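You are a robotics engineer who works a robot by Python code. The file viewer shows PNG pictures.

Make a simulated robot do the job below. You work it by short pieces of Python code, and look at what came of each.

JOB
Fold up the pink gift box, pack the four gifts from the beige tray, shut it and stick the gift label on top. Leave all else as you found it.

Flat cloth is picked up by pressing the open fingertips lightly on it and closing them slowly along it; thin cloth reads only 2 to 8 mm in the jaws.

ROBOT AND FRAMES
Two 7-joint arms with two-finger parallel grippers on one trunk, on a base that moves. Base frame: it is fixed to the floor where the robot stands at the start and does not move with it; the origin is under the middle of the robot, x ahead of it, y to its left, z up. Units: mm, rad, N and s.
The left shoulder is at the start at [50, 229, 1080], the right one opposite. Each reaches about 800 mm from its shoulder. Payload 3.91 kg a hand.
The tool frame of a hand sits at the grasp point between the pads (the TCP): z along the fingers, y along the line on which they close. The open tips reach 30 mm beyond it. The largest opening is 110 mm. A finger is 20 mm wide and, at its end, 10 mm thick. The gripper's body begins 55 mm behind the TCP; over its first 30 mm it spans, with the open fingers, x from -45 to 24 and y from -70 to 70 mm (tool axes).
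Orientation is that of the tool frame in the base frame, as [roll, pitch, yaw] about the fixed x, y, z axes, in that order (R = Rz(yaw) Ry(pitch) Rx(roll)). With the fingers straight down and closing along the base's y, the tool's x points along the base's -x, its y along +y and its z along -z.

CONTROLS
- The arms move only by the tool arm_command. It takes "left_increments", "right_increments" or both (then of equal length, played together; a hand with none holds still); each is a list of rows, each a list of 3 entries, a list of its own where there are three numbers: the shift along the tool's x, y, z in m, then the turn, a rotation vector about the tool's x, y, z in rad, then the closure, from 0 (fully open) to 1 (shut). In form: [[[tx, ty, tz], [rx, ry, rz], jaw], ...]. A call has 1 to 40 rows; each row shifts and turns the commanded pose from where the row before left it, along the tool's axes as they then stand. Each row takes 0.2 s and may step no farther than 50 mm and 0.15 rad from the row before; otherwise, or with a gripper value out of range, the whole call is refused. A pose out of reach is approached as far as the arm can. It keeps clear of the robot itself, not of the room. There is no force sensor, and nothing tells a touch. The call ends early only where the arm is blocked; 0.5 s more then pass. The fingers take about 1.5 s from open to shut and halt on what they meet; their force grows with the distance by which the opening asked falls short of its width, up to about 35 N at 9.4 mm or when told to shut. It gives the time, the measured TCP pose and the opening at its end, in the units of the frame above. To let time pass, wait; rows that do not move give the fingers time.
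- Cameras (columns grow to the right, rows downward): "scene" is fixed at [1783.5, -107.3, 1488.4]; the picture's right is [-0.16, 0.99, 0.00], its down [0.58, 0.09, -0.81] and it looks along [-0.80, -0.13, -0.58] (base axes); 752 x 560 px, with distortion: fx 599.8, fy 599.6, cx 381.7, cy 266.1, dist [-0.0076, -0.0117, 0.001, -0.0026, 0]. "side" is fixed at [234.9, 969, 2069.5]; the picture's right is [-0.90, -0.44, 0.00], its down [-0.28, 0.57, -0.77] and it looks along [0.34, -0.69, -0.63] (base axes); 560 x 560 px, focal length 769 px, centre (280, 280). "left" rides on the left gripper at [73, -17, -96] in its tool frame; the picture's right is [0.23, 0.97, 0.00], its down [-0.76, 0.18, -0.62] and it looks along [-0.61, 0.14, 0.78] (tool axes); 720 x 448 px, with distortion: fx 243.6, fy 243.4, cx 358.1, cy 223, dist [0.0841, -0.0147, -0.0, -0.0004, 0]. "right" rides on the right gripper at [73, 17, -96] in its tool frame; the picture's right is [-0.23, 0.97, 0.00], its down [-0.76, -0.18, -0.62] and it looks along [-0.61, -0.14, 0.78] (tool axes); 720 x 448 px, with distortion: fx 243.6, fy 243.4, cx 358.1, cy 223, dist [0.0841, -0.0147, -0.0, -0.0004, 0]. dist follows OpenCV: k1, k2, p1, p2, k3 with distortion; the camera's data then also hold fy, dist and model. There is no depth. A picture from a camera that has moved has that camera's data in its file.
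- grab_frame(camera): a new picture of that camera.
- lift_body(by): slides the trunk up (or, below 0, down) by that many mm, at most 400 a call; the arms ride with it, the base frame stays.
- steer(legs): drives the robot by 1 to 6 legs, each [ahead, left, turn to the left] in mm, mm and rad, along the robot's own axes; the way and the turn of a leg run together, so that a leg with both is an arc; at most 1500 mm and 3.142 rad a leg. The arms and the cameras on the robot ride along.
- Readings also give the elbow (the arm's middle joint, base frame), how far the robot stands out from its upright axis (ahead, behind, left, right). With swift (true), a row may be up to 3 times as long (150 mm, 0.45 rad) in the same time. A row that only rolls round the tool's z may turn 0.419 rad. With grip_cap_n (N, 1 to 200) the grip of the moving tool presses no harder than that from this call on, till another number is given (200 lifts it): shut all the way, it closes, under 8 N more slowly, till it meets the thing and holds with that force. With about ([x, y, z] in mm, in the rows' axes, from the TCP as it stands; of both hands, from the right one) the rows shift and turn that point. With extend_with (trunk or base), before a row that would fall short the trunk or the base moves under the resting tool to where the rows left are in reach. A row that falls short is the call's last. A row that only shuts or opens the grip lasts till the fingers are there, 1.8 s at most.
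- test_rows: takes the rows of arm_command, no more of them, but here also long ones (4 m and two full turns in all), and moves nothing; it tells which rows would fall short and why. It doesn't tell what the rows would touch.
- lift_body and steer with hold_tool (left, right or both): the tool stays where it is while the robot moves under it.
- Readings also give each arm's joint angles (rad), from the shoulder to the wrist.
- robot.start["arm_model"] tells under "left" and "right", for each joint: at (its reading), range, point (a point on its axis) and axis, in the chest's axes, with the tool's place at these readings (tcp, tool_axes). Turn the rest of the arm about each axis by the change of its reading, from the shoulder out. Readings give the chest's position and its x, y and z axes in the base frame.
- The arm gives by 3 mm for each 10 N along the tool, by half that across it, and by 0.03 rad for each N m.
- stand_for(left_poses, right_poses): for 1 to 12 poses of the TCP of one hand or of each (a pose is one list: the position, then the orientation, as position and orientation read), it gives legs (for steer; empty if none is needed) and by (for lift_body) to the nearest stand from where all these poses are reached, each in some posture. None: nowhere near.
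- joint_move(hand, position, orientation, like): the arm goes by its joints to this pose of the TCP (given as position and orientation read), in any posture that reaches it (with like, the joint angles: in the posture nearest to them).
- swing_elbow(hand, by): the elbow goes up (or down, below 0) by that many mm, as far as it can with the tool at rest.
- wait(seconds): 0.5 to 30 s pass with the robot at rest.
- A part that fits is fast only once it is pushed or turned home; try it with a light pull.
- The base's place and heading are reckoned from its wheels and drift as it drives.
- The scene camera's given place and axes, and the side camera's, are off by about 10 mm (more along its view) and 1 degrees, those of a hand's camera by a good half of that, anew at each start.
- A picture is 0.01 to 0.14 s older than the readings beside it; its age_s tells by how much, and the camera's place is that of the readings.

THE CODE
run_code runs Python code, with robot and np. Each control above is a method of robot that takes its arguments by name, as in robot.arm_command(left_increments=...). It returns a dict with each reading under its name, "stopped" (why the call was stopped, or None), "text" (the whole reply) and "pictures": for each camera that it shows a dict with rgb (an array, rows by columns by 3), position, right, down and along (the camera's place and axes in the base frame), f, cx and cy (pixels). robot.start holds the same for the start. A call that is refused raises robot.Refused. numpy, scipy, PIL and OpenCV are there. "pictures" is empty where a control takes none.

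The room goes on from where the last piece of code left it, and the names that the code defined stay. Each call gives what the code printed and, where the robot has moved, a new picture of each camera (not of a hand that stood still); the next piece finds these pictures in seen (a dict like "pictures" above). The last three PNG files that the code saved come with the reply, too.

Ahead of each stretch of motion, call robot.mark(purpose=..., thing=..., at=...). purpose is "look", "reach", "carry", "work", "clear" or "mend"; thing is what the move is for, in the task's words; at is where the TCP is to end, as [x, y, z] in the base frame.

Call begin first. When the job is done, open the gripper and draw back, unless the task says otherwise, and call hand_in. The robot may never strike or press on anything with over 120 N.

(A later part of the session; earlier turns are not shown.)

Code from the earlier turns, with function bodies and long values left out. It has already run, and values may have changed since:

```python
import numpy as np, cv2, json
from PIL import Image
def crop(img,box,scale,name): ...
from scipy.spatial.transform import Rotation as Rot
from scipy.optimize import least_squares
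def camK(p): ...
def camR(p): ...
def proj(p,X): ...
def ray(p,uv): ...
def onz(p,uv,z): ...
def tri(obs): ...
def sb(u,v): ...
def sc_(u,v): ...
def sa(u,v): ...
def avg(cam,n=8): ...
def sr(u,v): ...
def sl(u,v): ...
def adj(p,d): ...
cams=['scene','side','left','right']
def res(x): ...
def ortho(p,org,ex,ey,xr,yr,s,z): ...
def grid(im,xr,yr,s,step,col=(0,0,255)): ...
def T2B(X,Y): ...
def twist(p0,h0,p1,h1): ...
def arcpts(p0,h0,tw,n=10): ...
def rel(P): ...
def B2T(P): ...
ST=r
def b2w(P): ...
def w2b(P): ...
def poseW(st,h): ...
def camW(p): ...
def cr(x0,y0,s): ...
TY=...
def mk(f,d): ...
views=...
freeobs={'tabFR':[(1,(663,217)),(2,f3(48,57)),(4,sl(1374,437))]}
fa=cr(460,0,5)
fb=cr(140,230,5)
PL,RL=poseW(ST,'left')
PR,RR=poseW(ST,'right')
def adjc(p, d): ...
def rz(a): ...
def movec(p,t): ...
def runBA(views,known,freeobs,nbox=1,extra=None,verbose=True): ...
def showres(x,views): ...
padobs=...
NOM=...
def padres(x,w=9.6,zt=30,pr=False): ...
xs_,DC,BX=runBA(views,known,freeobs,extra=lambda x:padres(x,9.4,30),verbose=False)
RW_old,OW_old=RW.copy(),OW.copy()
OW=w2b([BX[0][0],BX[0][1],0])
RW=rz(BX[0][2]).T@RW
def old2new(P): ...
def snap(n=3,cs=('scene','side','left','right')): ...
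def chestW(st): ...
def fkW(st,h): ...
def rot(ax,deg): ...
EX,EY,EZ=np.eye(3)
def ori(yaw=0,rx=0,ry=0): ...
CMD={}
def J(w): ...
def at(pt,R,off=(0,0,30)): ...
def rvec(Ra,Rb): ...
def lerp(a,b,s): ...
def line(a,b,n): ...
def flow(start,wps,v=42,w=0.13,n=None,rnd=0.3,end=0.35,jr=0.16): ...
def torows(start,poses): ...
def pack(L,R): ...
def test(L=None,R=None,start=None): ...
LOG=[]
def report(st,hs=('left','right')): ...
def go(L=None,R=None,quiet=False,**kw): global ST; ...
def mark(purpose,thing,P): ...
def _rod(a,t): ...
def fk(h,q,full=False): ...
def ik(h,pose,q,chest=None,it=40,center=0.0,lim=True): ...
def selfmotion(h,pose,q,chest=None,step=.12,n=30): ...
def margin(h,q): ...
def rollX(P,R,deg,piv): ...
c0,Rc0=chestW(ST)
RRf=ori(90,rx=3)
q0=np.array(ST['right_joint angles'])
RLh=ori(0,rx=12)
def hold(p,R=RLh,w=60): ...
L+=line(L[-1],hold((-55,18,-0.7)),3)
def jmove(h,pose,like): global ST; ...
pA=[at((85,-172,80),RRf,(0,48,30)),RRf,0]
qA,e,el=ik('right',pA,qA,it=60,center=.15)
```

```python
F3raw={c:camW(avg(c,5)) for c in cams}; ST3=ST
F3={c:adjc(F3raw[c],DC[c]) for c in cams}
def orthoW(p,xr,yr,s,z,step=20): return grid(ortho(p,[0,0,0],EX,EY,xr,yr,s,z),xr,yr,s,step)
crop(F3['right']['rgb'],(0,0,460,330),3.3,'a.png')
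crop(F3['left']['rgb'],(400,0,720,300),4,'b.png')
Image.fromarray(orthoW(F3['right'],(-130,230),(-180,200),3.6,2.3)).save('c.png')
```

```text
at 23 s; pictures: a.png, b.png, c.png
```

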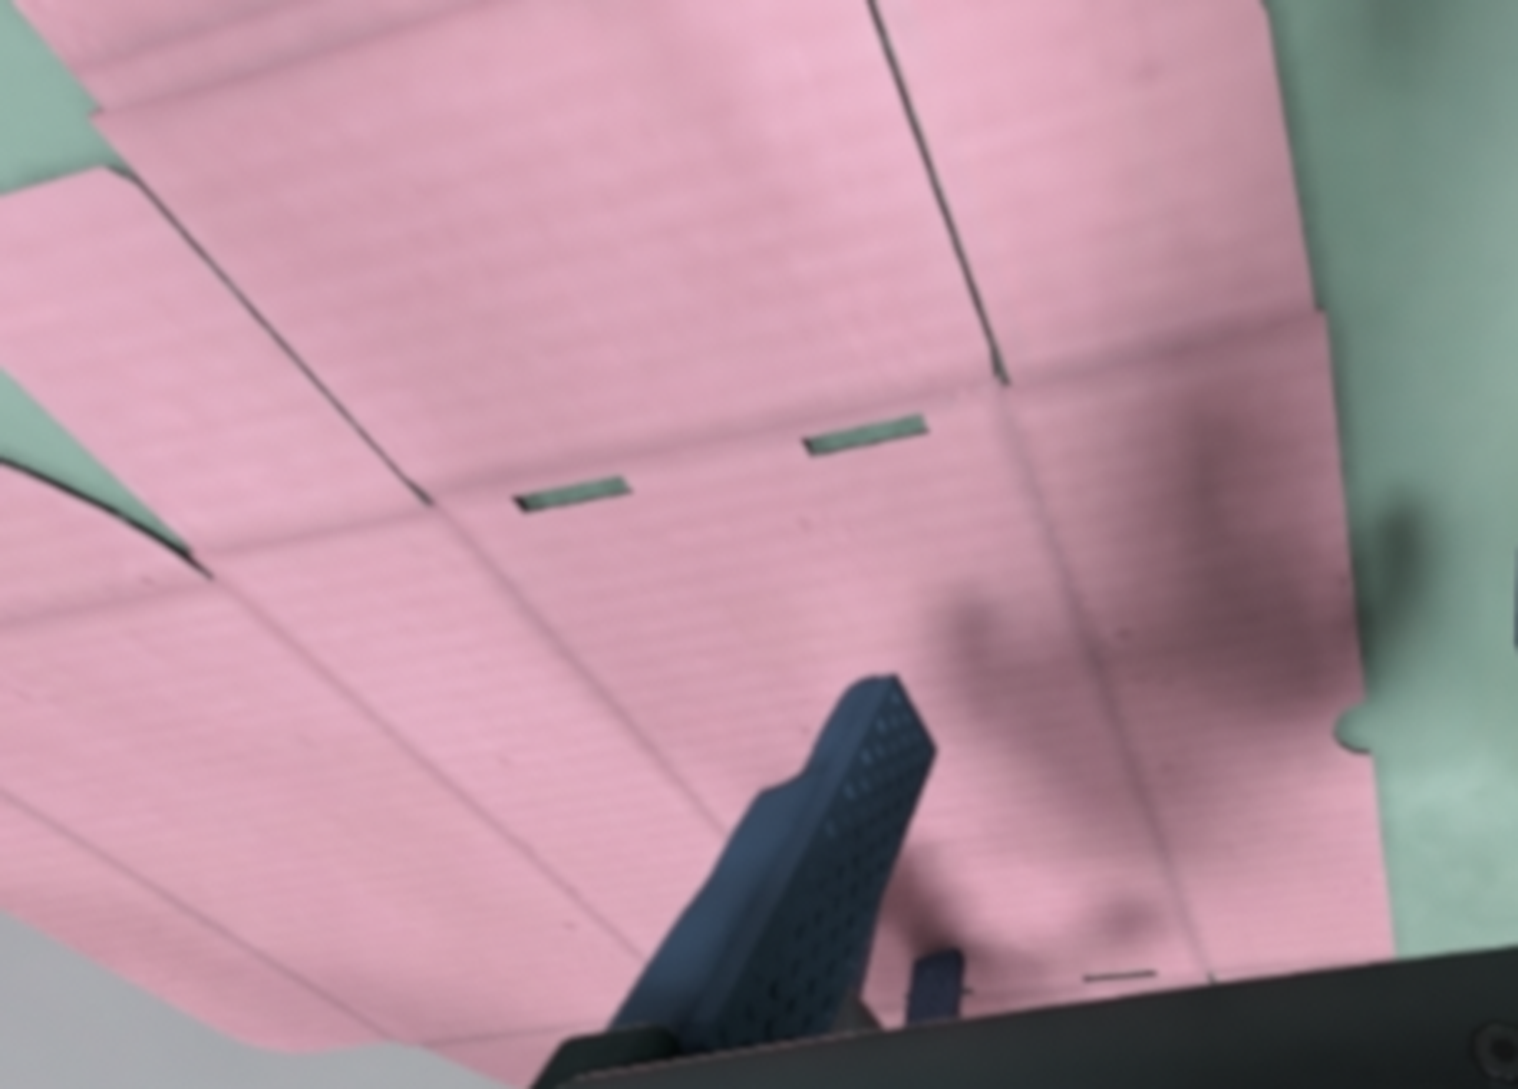

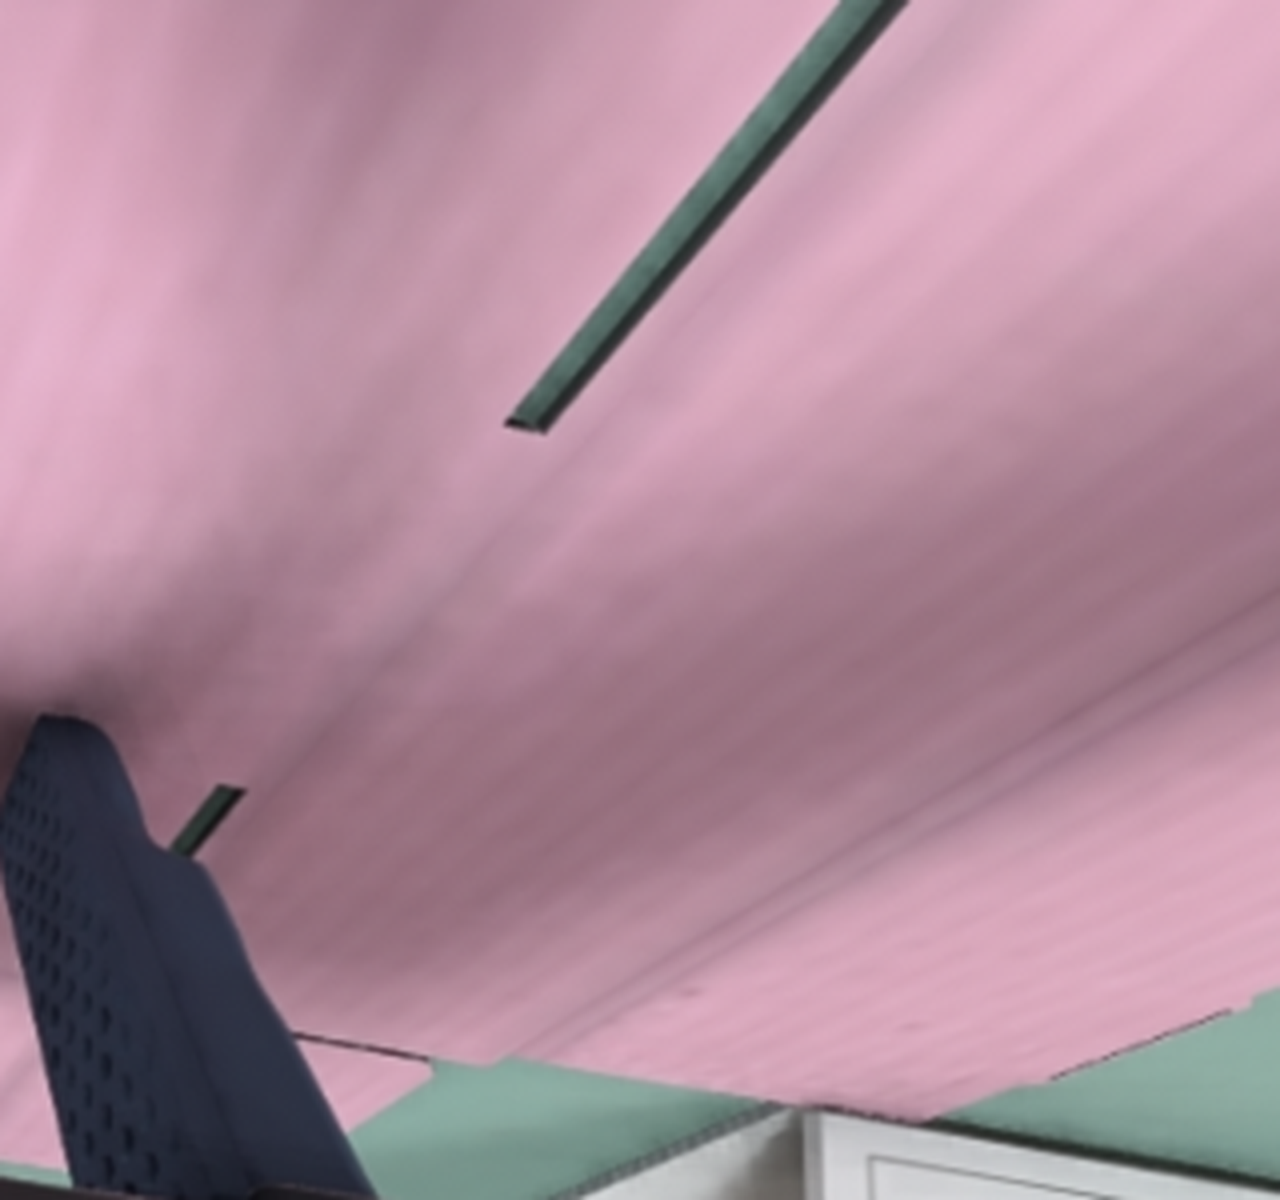

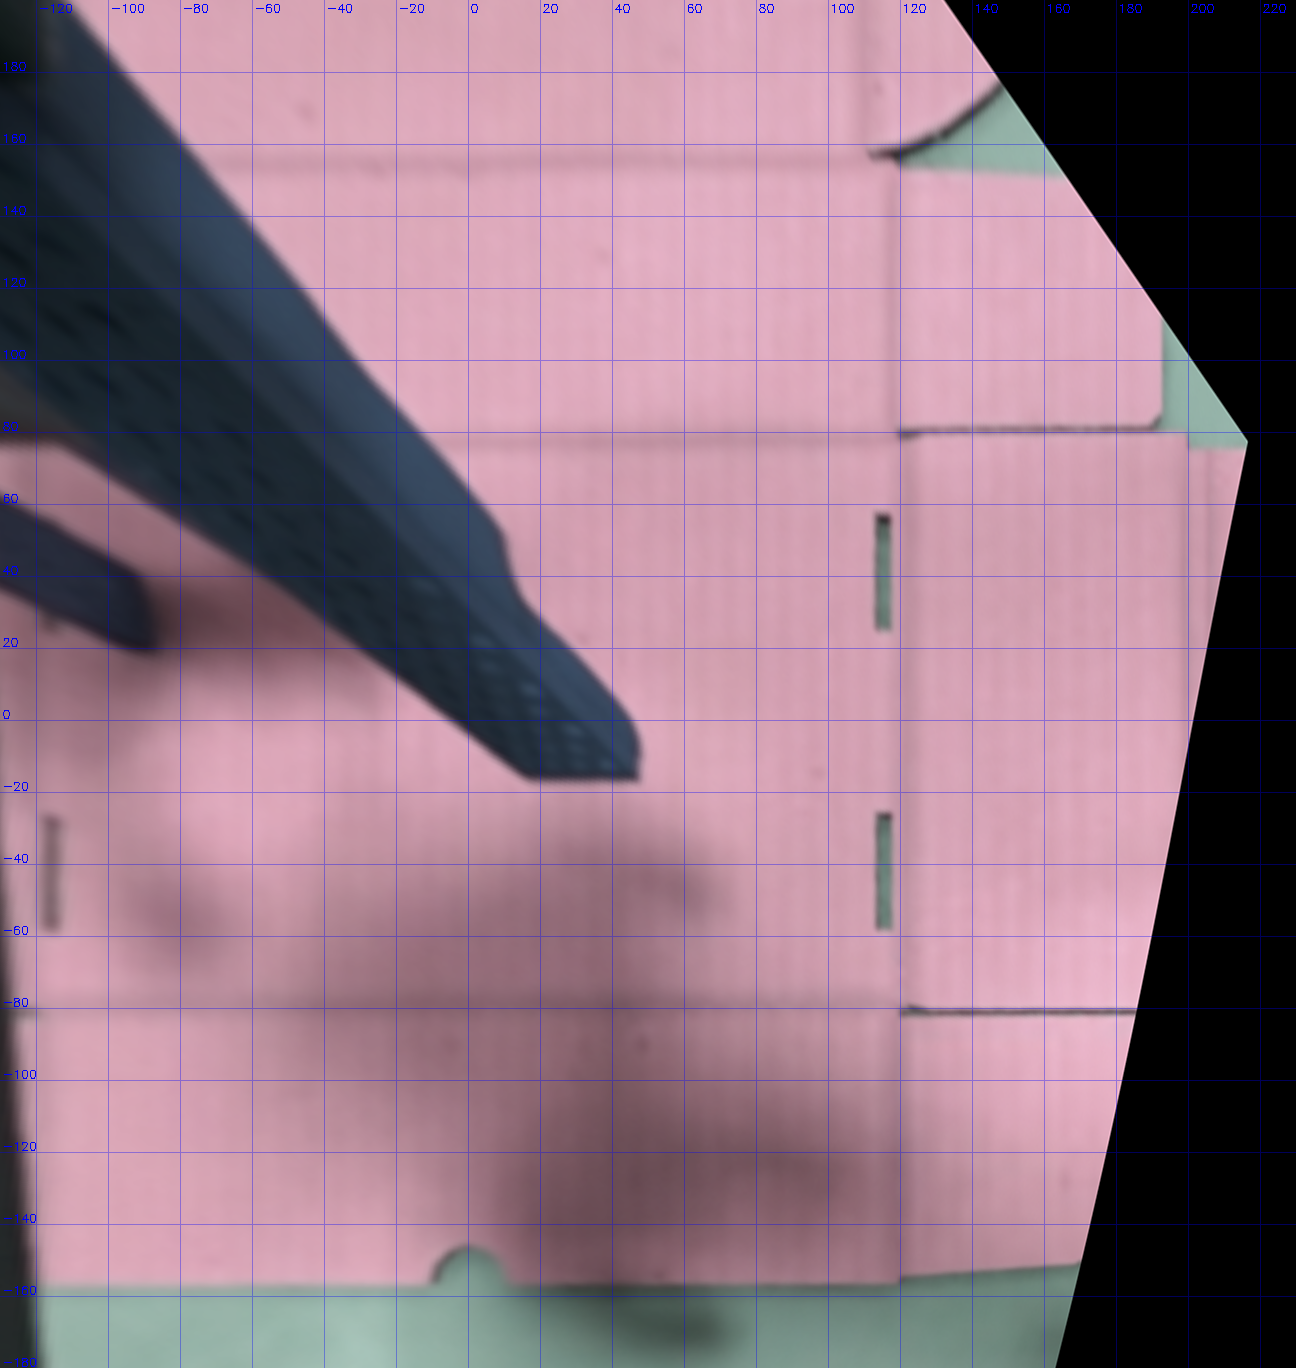

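```python
def conv(p):
    q=dict(p); q['position']=old2new(p['position']); M=RW@RW_old.T
    for k in('right','down','along'): q[k]=M@p[k]
    return q
viewsN=[dict(v,p=conv(v['p'])) for v in views]
TY['slotin']=(117,25.5); tyn=list(TY)
g1=cr(0,0,3.3); g2=cr(400,0,4)
viewsN.append(dict(cam='right',p=F3raw['right'],box=0,obs=mk(g1,{'slotRB':(572,494),'slotRF':(865,435),'slotLF':(1120,975),'slotinRB':(628,483),'slotinRF':(806,447),'outerRB':(88,120),'ftopRF':(1326,311),'notchRF':(1365,697),'notchLF':(1372,754)})))
viewsN.append(dict(cam='left',p=F3raw['left'],box=0,obs=mk(g2,{'slotinLF':(524,430),'slotinLB':(233,788),'outerLB':(491,1067),'innerLB':(926,1123)})))
def mkknown(zt):
    k=[(1,PL+RL@[0,65,zt-.5],fa(149,1153)),(1,PL+RL@[0,-55,zt-.5],fa(280,984)),(1,PR+RR@[0,65,zt-.5],fa(934,724)),
 (0,PL+RL@[10,-64,zt-.5],fb(317,448)),(0,PL+RL@[10,55,zt-.5],fb(139,309)),(0,PR+RR@[10,-64,zt-.5],fb(653,1156))]
    return [(i,old2new(X),uv) for i,X,uv in k]
for zt in(30,31.5,33):
    print('--- zt',zt,'touch says top =',36.5-1.98-zt*np.cos(np.radians(12.4)))
    xs_,DCn,BXn=runBA(viewsN,mkknown(zt),{'tabFR':freeobs['tabFR']},extra=lambda x:padres(x,9.4,zt)); padres(xs_,9.4,zt,True)
```

```text
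--- zt 30 touch says top = 5.219831649974964
{0: np.float64(0.2616350589089312), 1: np.float64(0.2096927248725835), 2: np.float64(0.4424942976431712), 3: np.float64(0.6195387418599877), 4: np.float64(0.7071669763728988), 5: np.float64(0.433016391287236), 6: np.float64(0.3445368834947673), 7: np.float64(0.5507366144920357), 'k': [[-0.2, -0.6], [-0.1, -0.5], [-0.3, -0.1], [-0.7, -0.1], [-0.5, 0.1], [-0.2, -0.2]]}
scene [ 8.3 -1.9 -5.4] [-0.04, -0.03, -1.14] [2.3 2.2 2.9]
side [ 8.  -9.9  0.6] [-0.07, -0.26, -0.92] [3.9 3.5 3.3]
left [ 4.4  1.5 14.5] [-0.24, 0.48, -0.57] [0.4 0.5 0.6]
right [-3.2 -5.3 -3.2] [-0.03, -0.05, -0.28] [0.5 0.4 0.5]
odo [-3.8  3.4] 0.7156907976605951 ztop 2.858860363037555 0.5340258369643135
{'slot': [117.0, 41.9], 'inner': [284.9, 72.8], 'outer': [201.9, 80.5], 'ear': [195.0, 139.4], 'ftop': [120.4, 157.3], 'notch': [11.4, 157.3], 'dust': [181.1, 281.4], 'slotin': [117.0, 25.4]}
box [-0.7  0.3] 0.20179765945500383 [0.4 0.5]
tabFR [ 442.4 -340.4   -4.1]
left [[1.0, 1.6], [0.4, 1.2], [-1.8, 1.0], [-1.7, 0.3]]
right [[1.6, -0.5], [1.4, -0.2], [-1.5, -0.1], [-1.2, -0.0]]
--- zt 31.5 touch says top = 3.754823232473715
{0: np.float64(0.2609461585724898), 1: np.float64(0.20660858260113565), 2: np.float64(0.4415149399809877), 3: np.float64(0.6410197727157471), 4: np.float64(0.7043645167113625), 5: np.float64(0.42672496047114605), 6: np.float64(0.33604489383023545), 7: np.float64(0.596563701235409), 'k': [[-0.1, -0.6], [-0.1, -0.5], [-0.4, -0.0], [-0.8, -0.1], [-0.6, 0.2], [-0.2, -0.2]]}
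scene [ 8.2 -0.8 -4.7] [-0.03, -0.03, -1.12] [2.3 2.2 2.9]
side [ 7.6 -8.7  1.2] [-0.07, -0.24, -0.92] [3.9 3.5 3.3]
left [ 4.5  0.4 15.6] [-0.28, 0.45, -0.57] [0.4 0.5 0.6]
right [-3.2 -6.2 -2.2] [-0.04, -0.06, -0.27] [0.5 0.4 0.5]
odo [-3.6  3.4] 0.7138489803710333 ztop 1.4428427463890907 0.5354468463988062
{'slot': [117.0, 42.0], 'inner': [284.9, 72.8], 'outer': [202.0, 80.5], 'ear': [195.0, 139.5], 'ftop': [120.4, 157.3], 'notch': [11.4, 157.3], 'dust': [181.1, 281.5], 'slotin': [117.0, 25.3]}
box [-0.7  0.5] 0.18507067416895365 [0.4 0.5]
tabFR [ 442.5 -340.4   -5.7]
left [[0.9, 1.7], [0.4, 1.3], [-2.0, 1.0], [-1.8, 0.3]]
right [[1.7, -0.5], [1.4, -0.2], [-1.6, -0.1], [-1.3, -0.0]]
--- zt 33 touch says top = 2.289814814972459
{0: np.float64(0.2599832265532733), 1: np.float64(0.20327940237829856), 2: np.float64(0.43994511648458445), 3: np.float64(0.6633071532728458), 4: np.float64(0.7019252371526084), 5: np.float64(0.4203074606949062), 6: np.float64(0.329064706406073), 7: np.float64(0.6494504284477621), 'k': [[-0.1, -0.5], [-0.1, -0.4], [-0.4, -0.0], [-0.8, 0.0], [-0.6, 0.3], [-0.2, -0.2]]}
scene [ 8.   0.3 -3.9] [-0.03, -0.03, -1.1] [2.3 2.2 2.9]
side [ 7.3 -7.6  1.7] [-0.07, -0.23, -0.91] [3.8 3.4 3.3]
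left [ 4.6 -0.6 16.7] [-0.33, 0.42, -0.58] [0.4 0.5 0.6]
right [-3.1 -7.1 -1.1] [-0.05, -0.08, -0.25] [0.5 0.4 0.5]
odo [-3.3  3.5] 0.7112641947037899 ztop 0.027505075187382672 0.5373329261319709
{'slot': [117.1, 42.0], 'inner': [285.0, 72.8], 'outer': [202.0, 80.5], 'ear': [195.0, 139.5], 'ftop': [120.4, 157.3], 'notch': [11.4, 157.3], 'dust': [181.2, 281.5], 'slotin': [117.0, 25.3]}
box [-0.6  0.6] 0.16809954827763657 [0.4 0.5]
tabFR [ 442.5 -340.5   -7.2]
left [[0.9, 1.8], [0.4, 1.3], [-2.1, 1.1], [-1.9, 0.4]]
right [[1.8, -0.5], [1.5, -0.2], [-1.7, -0.1], [-1.4, -0.1]]
at 23 s; pictures: none, as the robot has not moved
```

```python
xs_,DCn,BXn=runBA(viewsN,mkknown(30),{'tabFR':freeobs['tabFR']},extra=lambda x:[(x[27]-5.2)/.6])
for h in padobs:
    c=adjc(NOM[h],DCn[h]); print(h,[onz(c,uv,30).round(1).tolist() for uv in padobs[h]],[onz(c,uv,28).round(1).tolist() for uv in padobs[h]])
F3={c:adjc(F3raw[c],DCn[c]) for c in cams}
print('left finger tips seen by left',[onz(F3['left'],uv,5.2) for uv in [(291,151),(410,179)]])
Image.fromarray(orthoW(F3['right'],(-130,230),(-180,200),3.6,5.2)).save('c.png')
Image.fromarray(orthoW(adjc(viewsN[3]['p'],DCn['left']),(-310,310),(-180,200),2.5,5.2)).save('b.png')
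```

```text
{0: np.float64(0.24081307107698502), 1: np.float64(0.18105678828260408), 2: np.float64(0.32260914437828164), 3: np.float64(0.5329032214057888), 4: np.float64(0.5915447040589923), 5: np.float64(0.3595075658608217), 6: np.float64(0.4739329350495183), 7: np.float64(0.36977066686530435), 'k': [[-1.2, -0.3], [-1.0, -0.2], [-0.6, 0.4], [-0.4, -0.1], [-0.3, 0.2], [-0.2, 0.1]]}
scene [ 9.9 -0.8 -0.5] [0.07, 0.03, -1.23] [2.9 2.  3.5]
side [11.5 -8.2  4.9] [-0.02, -0.42, -0.9] [3.9 3.4 3.3]
left [ 3.8  1.2 11.6] [-0.3, 0.57, -0.53] [0.9 0.7 0.6]
right [-1.4 -4.1 -4.3] [0.04, -0.12, -0.4] [0.6 1.  0.6]
odo [-6.2  1. ] 0.6893499056484929 ztop 5.171063608497717 0.5214317553409454
{'slot': [116.6, 41.8], 'inner': [283.9, 72.6], 'outer': [201.4, 80.2], 'ear': [194.5, 138.9], 'ftop': [120.0, 156.6], 'notch': [11.4, 156.7], 'dust': [180.5, 279.9], 'slotin': [116.4, 25.4]}
box [-0.5 -1.7] 0.24496548306645932 [0.9 0.5]
tabFR [ 441.1 -340.4   -0.2]
left [[10.9, -56.9, 30.0], [-8.3, -56.7, 30.0], [11.0, 56.2, 30.0], [-8.6, 56.4, 30.0]] [[11.8, -56.1, 28.0], [-7.0, -55.9, 28.0], [11.9, 55.0, 28.0], [-7.3, 55.2, 28.0]]
right [[7.9, -55.4, 30.0], [-10.9, -55.2, 30.0], [8.0, 57.8, 30.0], [-10.9, 57.7, 30.0]] [[9.0, -54.3, 28.0], [-9.5, -54.1, 28.0], [9.1, 57.2, 28.0], [-9.5, 57.1, 28.0]]
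left finger tips seen by left [array([-23.8,  18. ,   5.2]), array([-86.4,  18.4,   5.2])]
at 23 s; pictures: c.png, b.png
```

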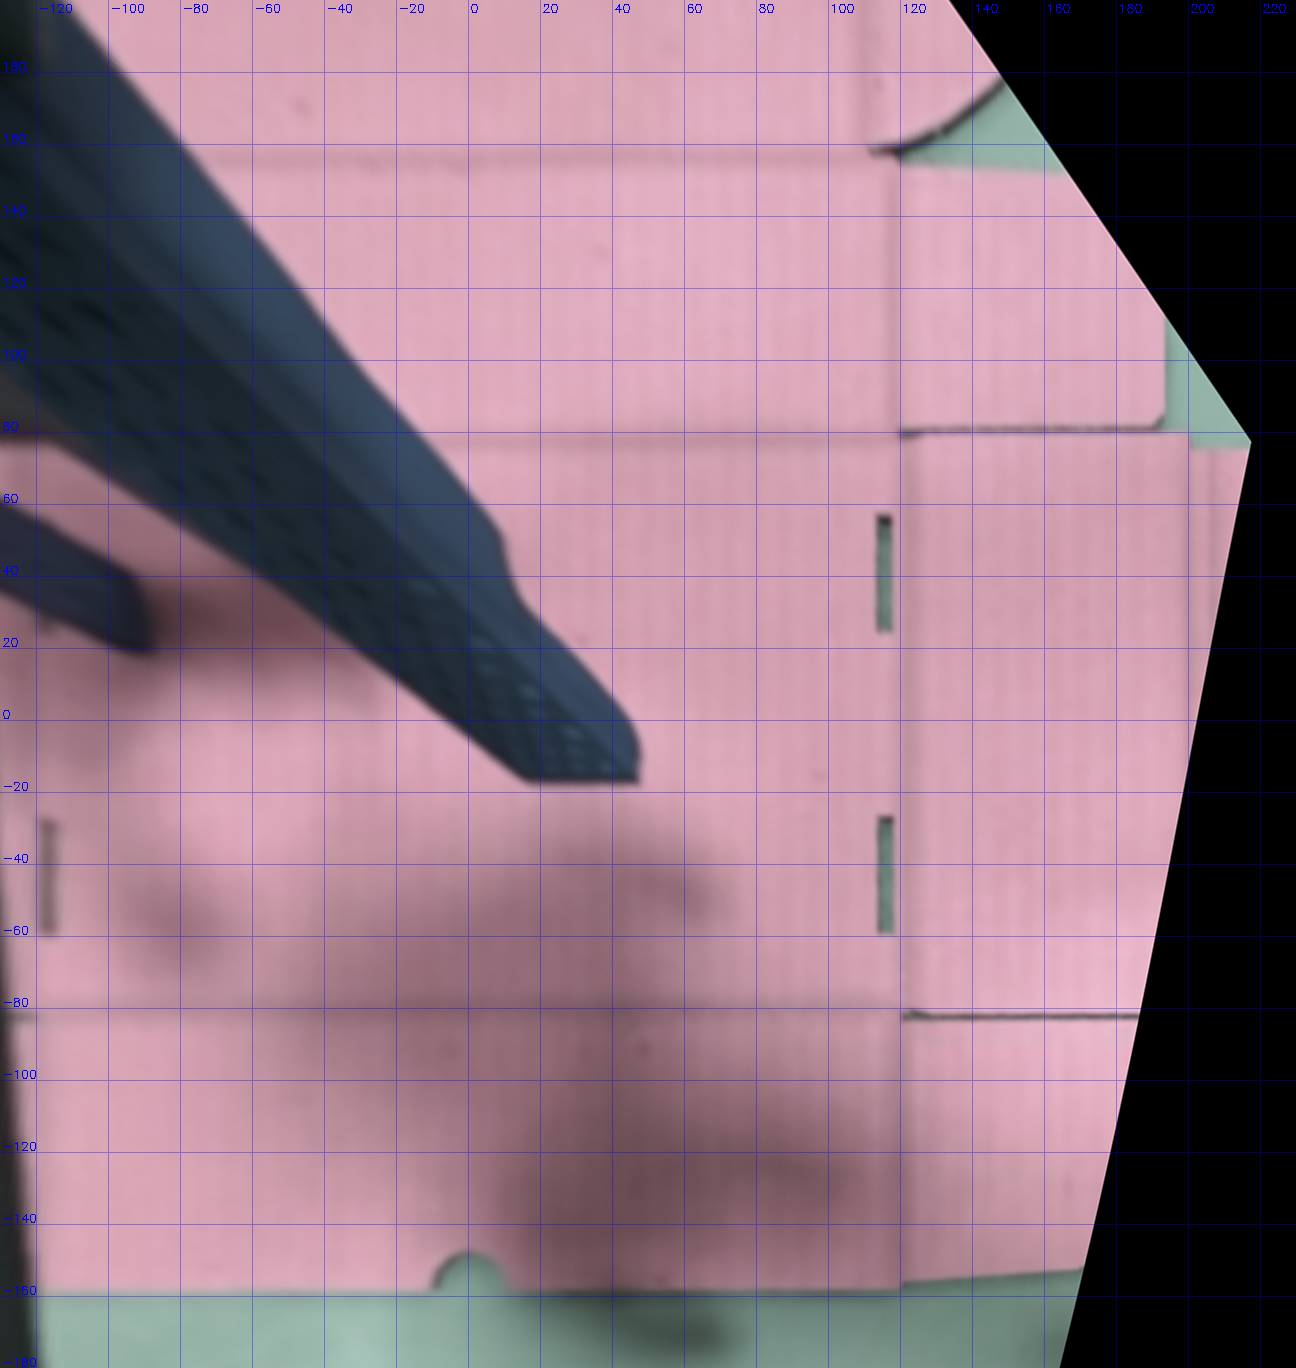

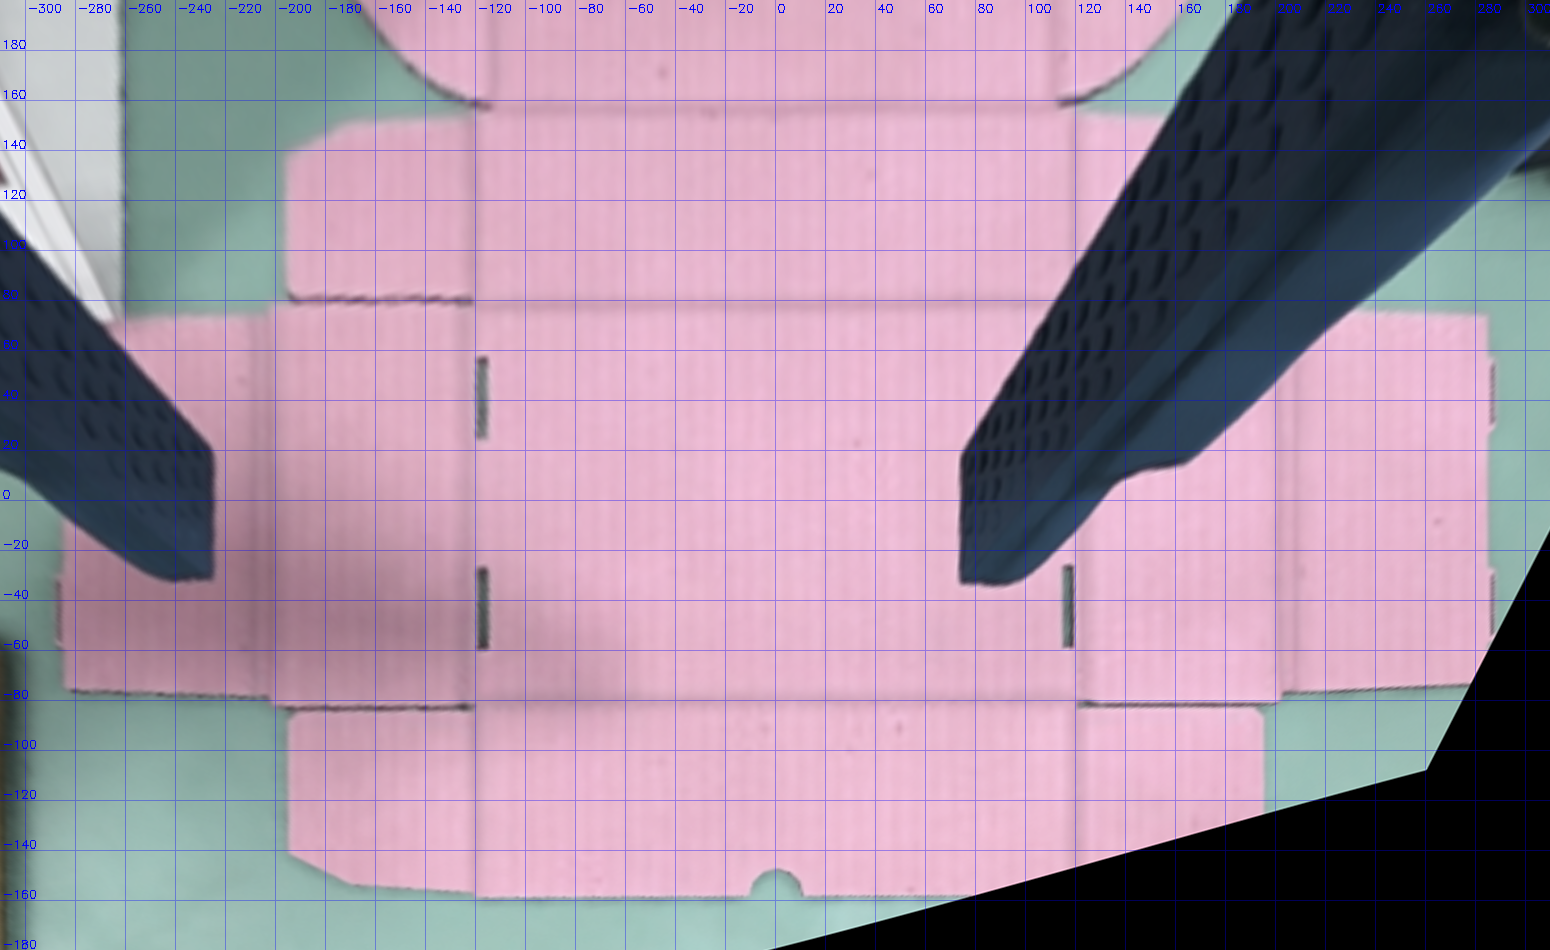

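```python
DC=DCn
dz=3.2; OW[2]+=dz
for h in CMD: CMD[h][0]=CMD[h][0]-[0,0,dz]
# ---- articulated box model (flat coordinates, top face z=+1 of mid-plane)
HA,HB,HE,HO1,HO2,HL,HD,HT=122.,79.,119.5,200.,206.5,157.,110.5,309.
PAN={'base':(None,None,None,[(-HA,-HB),(HA,-HB),(HA,HB),(-HA,HB)]),
'F':('base',(0,-HB),(-1,0),[(-120,-HB),(-120,-156.6),(-11.4,-156.6),(0,-146),(11.4,-156.6),(120,-156.6),(120,-HB)]),
'B':('base',(0,HB),(1,0),[(-120,HB),(-120,HL),(120,HL),(120,HB)]),
'lid':('B',(0,HL),(1,0),[(-HD,HL),(-HD,HT),(HD,HT),(HD,HL)]),
'tuck':('lid',(0,HT),(1,0),[(-108,HT),(-106,368),(-92,382),(92,382),(106,368),(108,HT)])}
for s,n in((1,'R'),(-1,'L')):
    m=lambda pts:[(s*a,b) for a,b in pts]
    PAN['o'+n]=('base',(s*HA,0),(0,-s),m([(HA,-80.2),(201.4,-80.2),(201.4,80.2),(HA,80.2)]))
    PAN['s'+n]=('o'+n,(s*HO1,0),(0,-s),m([(HO1,-76.5),(HO2,-76.5),(HO2,76.5),(HO1,76.5)]))
    PAN['i'+n]=('s'+n,(s*HO2,0),(0,-s),m([(HO2,-76.5),(283.9,-72.6),(283.9,-57),(286.7,-56),(286.7,-28),(283.9,-27),(283.9,27),(286.7,28),(286.7,56),(283.9,57),(283.9,72.6),(HO2,76.5)]))
    PAN['eF'+n]=('F',(s*HE,0),(0,-s),m([(HE,-81.3),(191,-81.3),(194.5,-85),(194.5,-138.9),(170,-151),(HE,-154.7)]))
    PAN['eB'+n]=('B',(s*HE,0),(0,-s),m([(HE,81.3),(191,81.3),(194.5,85),(194.5,138.9),(170,151),(HE,154.7)]))
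    PAN['d'+n]=('lid',(s*HD,0),(0,-s),m([(HD,158.5),(125,161),(140,170),(155,186),(170,211),(180.5,240),(180.5,279.9),(HD,303)]))
BOX=dict(x=-0.5,y=-1.5,yaw=0.22,z=0.,rx=0.,ry=0.,**{k:0. for k in PAN if k!='base'})
def panT(n,B=None):
    B=B or BOX
    if n=='base': return rot(EZ,B['yaw'])@rot(EX,B['rx'])@rot(EY,B['ry']),np.array([B['x'],B['y'],1.+B['z']])
    par,p,a,_=PAN[n]; R,t=panT(par,B); Ri=rot((*a,0),B[n]); p=np.array([*p,0.])
    return R@Ri,R@(p-Ri@p)+t
def bpt(n,xy,z=0.,B=None): R,t=panT(n,B); return R@np.array([xy[0],xy[1],z])+t
def bx(p): R,t=panT('base'); return R@(np.array(p,float)-[0,0,1])+t
def overlay(p,box,scale,name=None,B=None,pans=None,col=(0,255,255),pts=None,gamma=1):
    x0,y0,x1,y1=box; im=np.array(Image.fromarray(p['rgb']).crop(box).resize((int((x1-x0)*scale),int((y1-y0)*scale)),Image.LANCZOS))
    if gamma!=1: im=(255*(im/255.)**gamma).astype(np.uint8)
    for n in (PAN if pans is None else pans):
        poly=np.array(PAN[n][3],float); R,t=panT(n,B)
        dense=np.vstack([np.linspace(a,b,8) for a,b in zip(poly,np.roll(poly,-1,0))])
        X=np.c_[dense,np.zeros(len(dense))]@R.T+t; Xc=(X-p['position'])@camR(p).T
        ok=(Xc[:,2]>5)&(np.hypot(Xc[:,0],Xc[:,1])<1.9*Xc[:,2]); uv=((proj(p,X)+.5-[x0,y0])*scale)
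        for i in range(len(uv)-1):
            if ok[i] and ok[i+1]: cv2.line(im,tuple((uv[i]*16).astype(int).tolist()),tuple((uv[i+1]*16).astype(int).tolist()),col,1,cv2.LINE_AA,4)
    if pts is not None:
        for u in (proj(p,pts)+.5-[x0,y0])*scale: cv2.circle(im,tuple(u.round().astype(int).tolist()),3,(255,0,0),-1)
    if name: Image.fromarray(im).save(name)
    return im
def fitbox(obs,keys,apply=True):
    """obs: (camera, panel, flat xy, pixel)"""
    def res(v):
        B=dict(BOX,**dict(zip(keys,v))); return np.concatenate([proj(p,bpt(n,xy,0,B))[0]-uv for p,n,xy,uv in obs]+[1e-3*(np.array(v)-[BOX[k] for k in keys])])
    s=least_squares(res,[BOX[k] for k in keys],loss='soft_l1'); print({k:round(float(v),1) for k,v in zip(keys,s.x)},'res',s.fun[:2*len(obs)].round(1).tolist())
    if apply: BOX.update({k:float(v) for k,v in zip(keys,s.x)})
def padpose(p,R,w,side=1,wcmd=None,x=0): return [at(p,R,(x,side*w/2,30)),R,J(w if wcmd is None else wcmd)]
RRf=ori(90,rx=3)
R=flow(CMD['right'],[padpose((85,-163,6),RRf,104)],end=.3); R+=line(R[-1],padpose((85,-163,-0.6),RRf,104),3)
test(None,R)
mark('reach','front wall of the pink gift box',R[-1][0])
go(None,R)
go(None,[[R[-1][0],R[-1][1],J(86)]],grip_cap_n=5)
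F=snap(3,('right',)); overlay(F['right'],(250,60,620,300),4,'a.png')
```

```text
TEST 5 rows: every row is in reach
NOTE [] {"right joints allow a turn about the tool's z of": [3.665, -2.443]}
right tcp [  85.2 -113.6   34. ] err [ 0.2 -1.   1.9] fk-err [-0.5 -1.4  0.6] rot [ 0.1  0.1 -0. ] w 104.2 q [1.72, 0.18, -1.93, 1.3, 1.76, -1.27, -0.5] elb [ 326. -281.  300.]
t 24.2 chest [  60.  -637.7  261.3] stopped None
NOTE [] {"right joints allow a turn about the tool's z of": [3.665, -2.443]}
right tcp [  84.9 -115.4   33.5] err [-0.1 -2.7  1.4] fk-err [-0.6 -2.6  1.6] rot [ 0.1 -0.1  0.1] w 85.7 q [1.72, 0.18, -1.93, 1.31, 1.76, -1.27, -0.5] elb [ 330. -278.  301.]
t 25.6 chest [  60.1 -637.8  261.3] stopped None
at 26 s; pictures: scene, right, side, a.png
```

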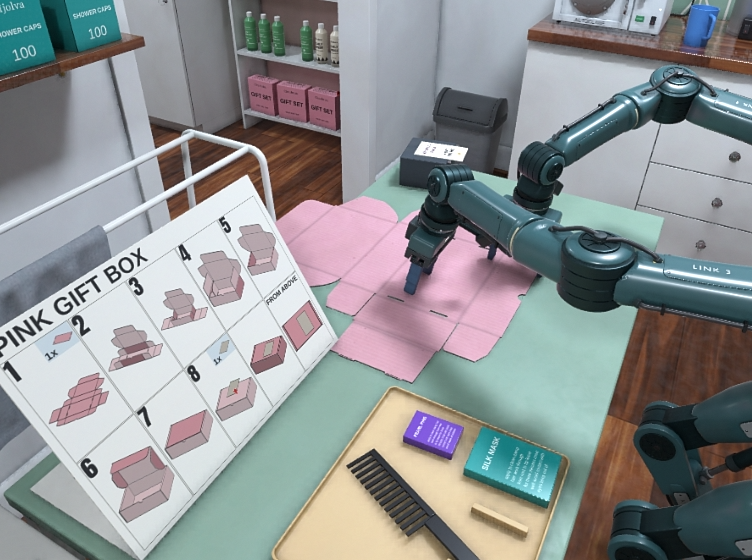

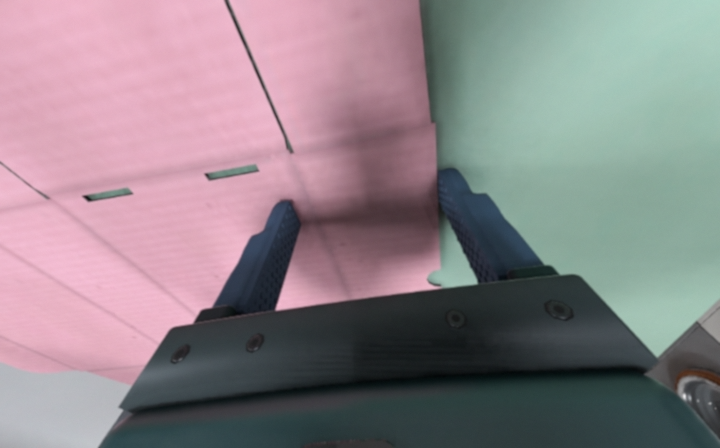

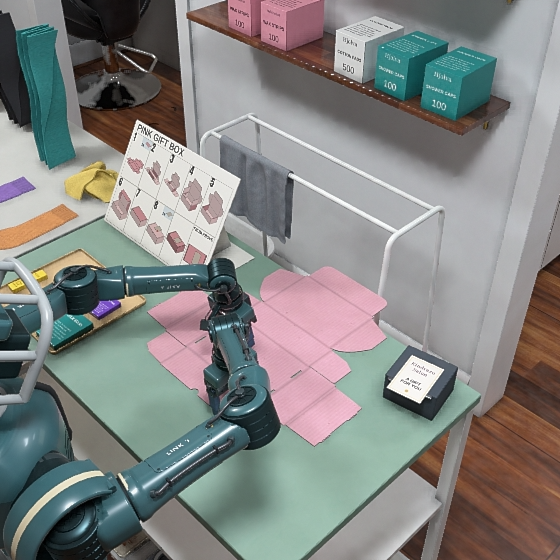

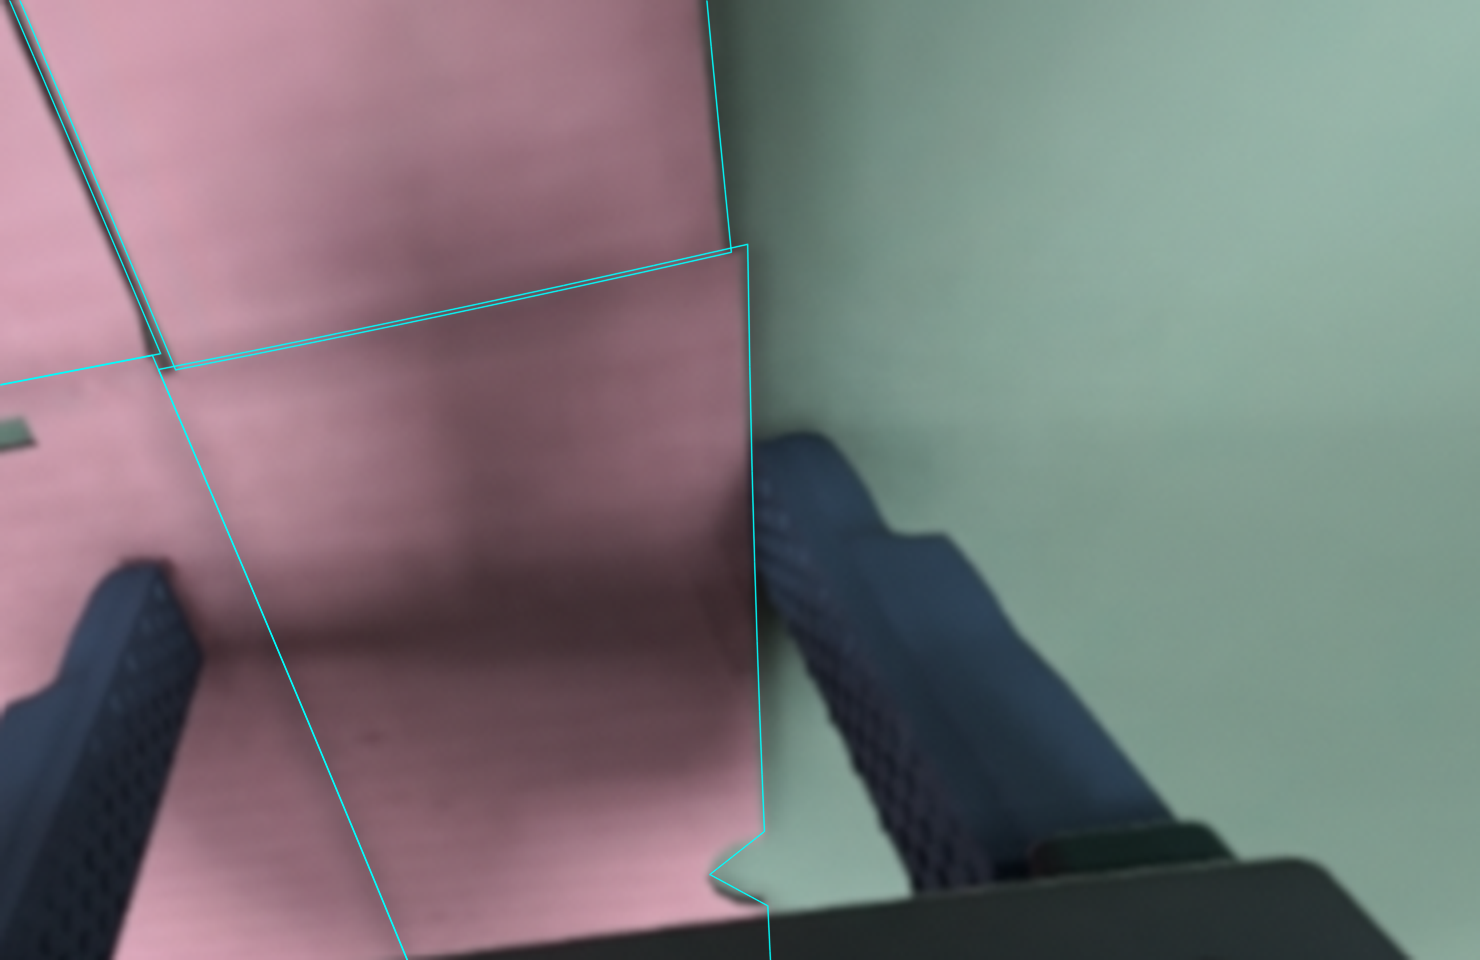

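```python
def frontpose(ph,X=85):
    r=np.interp(ph,[0,55,85,140],[77.6,77.6,66,66]); push=np.interp(ph,[0,15,45,70,90],[3.7,3,1.5,0.5,0]); a=np.radians(ph)
    tilt=np.interp(ph,[0,5,50],[3,3,15]); off=np.interp(ph,[0,55,90],[0,0,1.5])
    p=np.array([X,-80.2-r*np.cos(a)+push-off*np.sin(a),-0.6+r*np.sin(a)-off*np.cos(a)])
    return padpose(p,ori(90,rx=tilt),86)
R=[frontpose(a) for a in (1.5,4,8,13,19,25,30)]
test(None,R+[frontpose(a) for a in range(38,121,8)])
mark('work','front wall of the pink gift box',R[-1][0])
go(None,R)
BOX['F']=30
F=snap(2,('right',)); overlay(F['right'],(150,0,620,320),3,'a.png')
```

```text
TEST 18 rows: every row is in reach
NOTE [] {"right joints allow a turn about the tool's z of": [3.491, -2.443]}
right tcp [  85.5 -107.8   74.2] err [ 0.5  0.  -0.8] fk-err [-0.3 -0.6  0.9] rot [-0.   0.1  0.1] w 85.7 q [1.8, 0.22, -1.9, 1.4, 1.69, -1.26, -0.42] elb [ 336. -290.  327.]
t 28.0 chest [  60.1 -637.6  261.3] stopped None
at 28 s; pictures: scene, right, side, a.png
```

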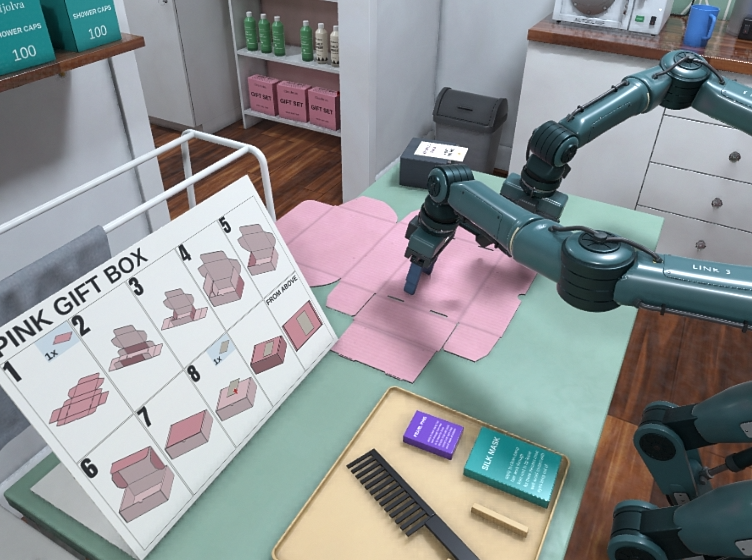

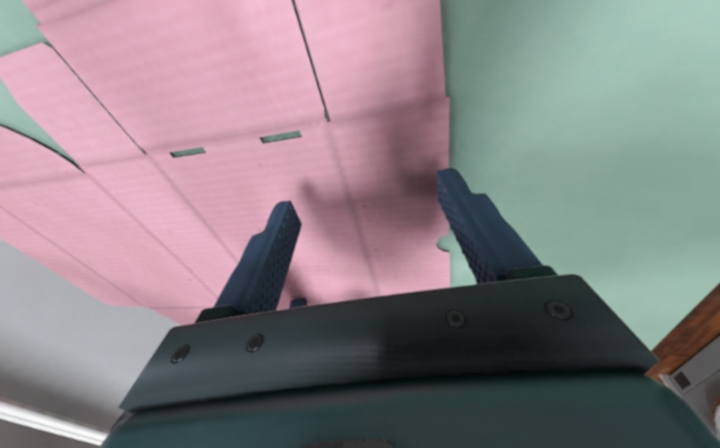

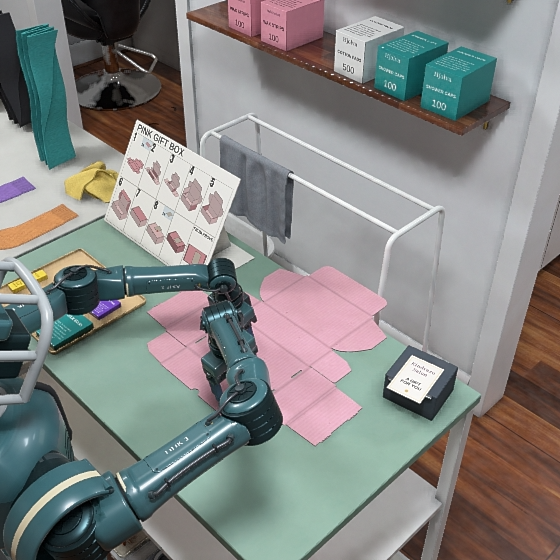

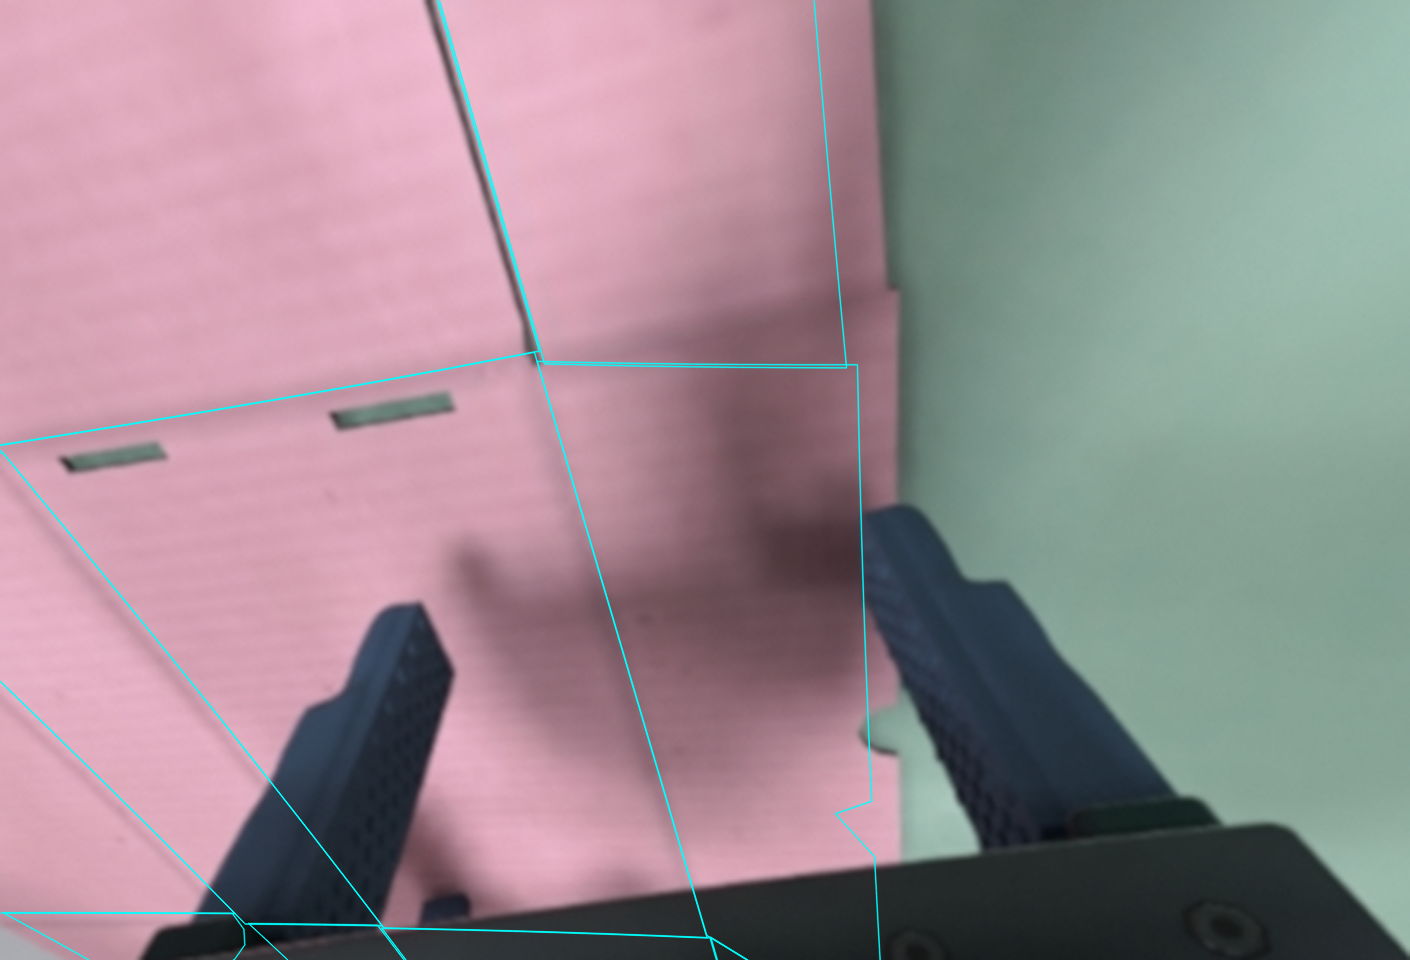

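```python
BOX['F']=0
Fc=F
F=snap(5)
def shift(pa,pb,c,half=25,s=2,z=2):
    xr=(c[0]-half,c[0]+half);yr=(c[1]-half,c[1]+half)
    a=ortho(pa,[0,0,0],EX,EY,xr,yr,s,z).astype(np.float32); b=ortho(pb,[0,0,0],EX,EY,xr,yr,s,z).astype(np.float32)
    a=a[...,0]-a[...,1]; b=b[...,0]-b[...,1]
    M=np.eye(2,3,dtype=np.float32)
    try: cc,M=cv2.findTransformECC(a,b,M,cv2.MOTION_TRANSLATION,(3,100,1e-6),None,3)
    except Exception: return None
    return round(M[0,2]/s,2),round(-M[1,2]/s,2),round(cc,2)
for c,pts in(('scene',[(-283,-73),(-194,-139),(-200,80),(180,280)]),('side',[(283,-73),(283,73),(180,280),(-180,280),(-194,-139)])):
    pa=dict(F[c],rgb=F3[c]['rgb']); print(c,[shift(pa,F[c],p) for p in pts])
for l in LOG[-3:]: print(poseW(l[1],'left')[0],poseW(l[1],'right')[0],l[0]['right'][0])
print(LOG[-2][1]['text'])
Image.fromarray(orthoW(F['right'],(-20,200),(-180,100),4,2)).save('a.png')
```

```text
scene [(np.float32(0.36), np.float32(-0.81), 1.0), (np.float32(1.03), np.float32(-0.22), 1.0), (np.float32(-0.2), np.float32(-0.49), 1.0), (np.float32(-1.15), np.float32(1.17), 1.0)]
side [(np.float32(0.45), np.float32(2.08), 1.0), (np.float32(-0.13), np.float32(2.17), 1.0), (np.float32(-1.11), np.float32(1.4), 1.0), (np.float32(-1.13), np.float32(-0.08), 1.0), (np.float32(0.83), np.float32(-0.22), 1.0)]
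[-55.7  22.7  33.7] [  85.2 -113.6   34. ] [  85.  -112.6   32.1]
[-55.5  22.9  33.7] [  84.9 -115.4   33.5] [  85.  -112.6   32.1]
[-55.5  22.9  33.7] [  85.5 -107.8   74.2] [  85.  -107.8   75. ]
time: 25.6
left_position: [902.1, -167.6, 854.4]
left_orientation: [3.14, 0.218, 1.238]
left_grip_width: 60.5
left_joint angles: [1.489, 0.194, -1.553, 0.78, -1.754, 1.337, -2.529]
left_elbow: [1143.7, 68.4, 1057.0]
right_position: [814.5, 9.0, 854.2]
right_orientation: [-3.087, -0.001, 2.811]
right_grip_width: 85.7
right_joint angles: [1.719, 0.18, -1.927, 1.309, 1.756, -1.269, -0.496]
right_elbow: [636.4, 242.8, 1121.7]
right joints allow a turn about the tool's z of: [3.665, -2.443]
trunk travel left (down, up): [-300.0, 203.0]
robot x, y, heading: [1008.5, 491.0, -1.91]
stands out: [689.0, 295.0, 331.0, 336.0]
chest position: [1008.7, 494.6, 1082.0]
chest axes: [[-0.333, -0.9429, 0.0011], [0.9429, -0.333, 0.0001], [0.0003, 0.0011, 1.0]]
at 28 s; pictures: a.png
```

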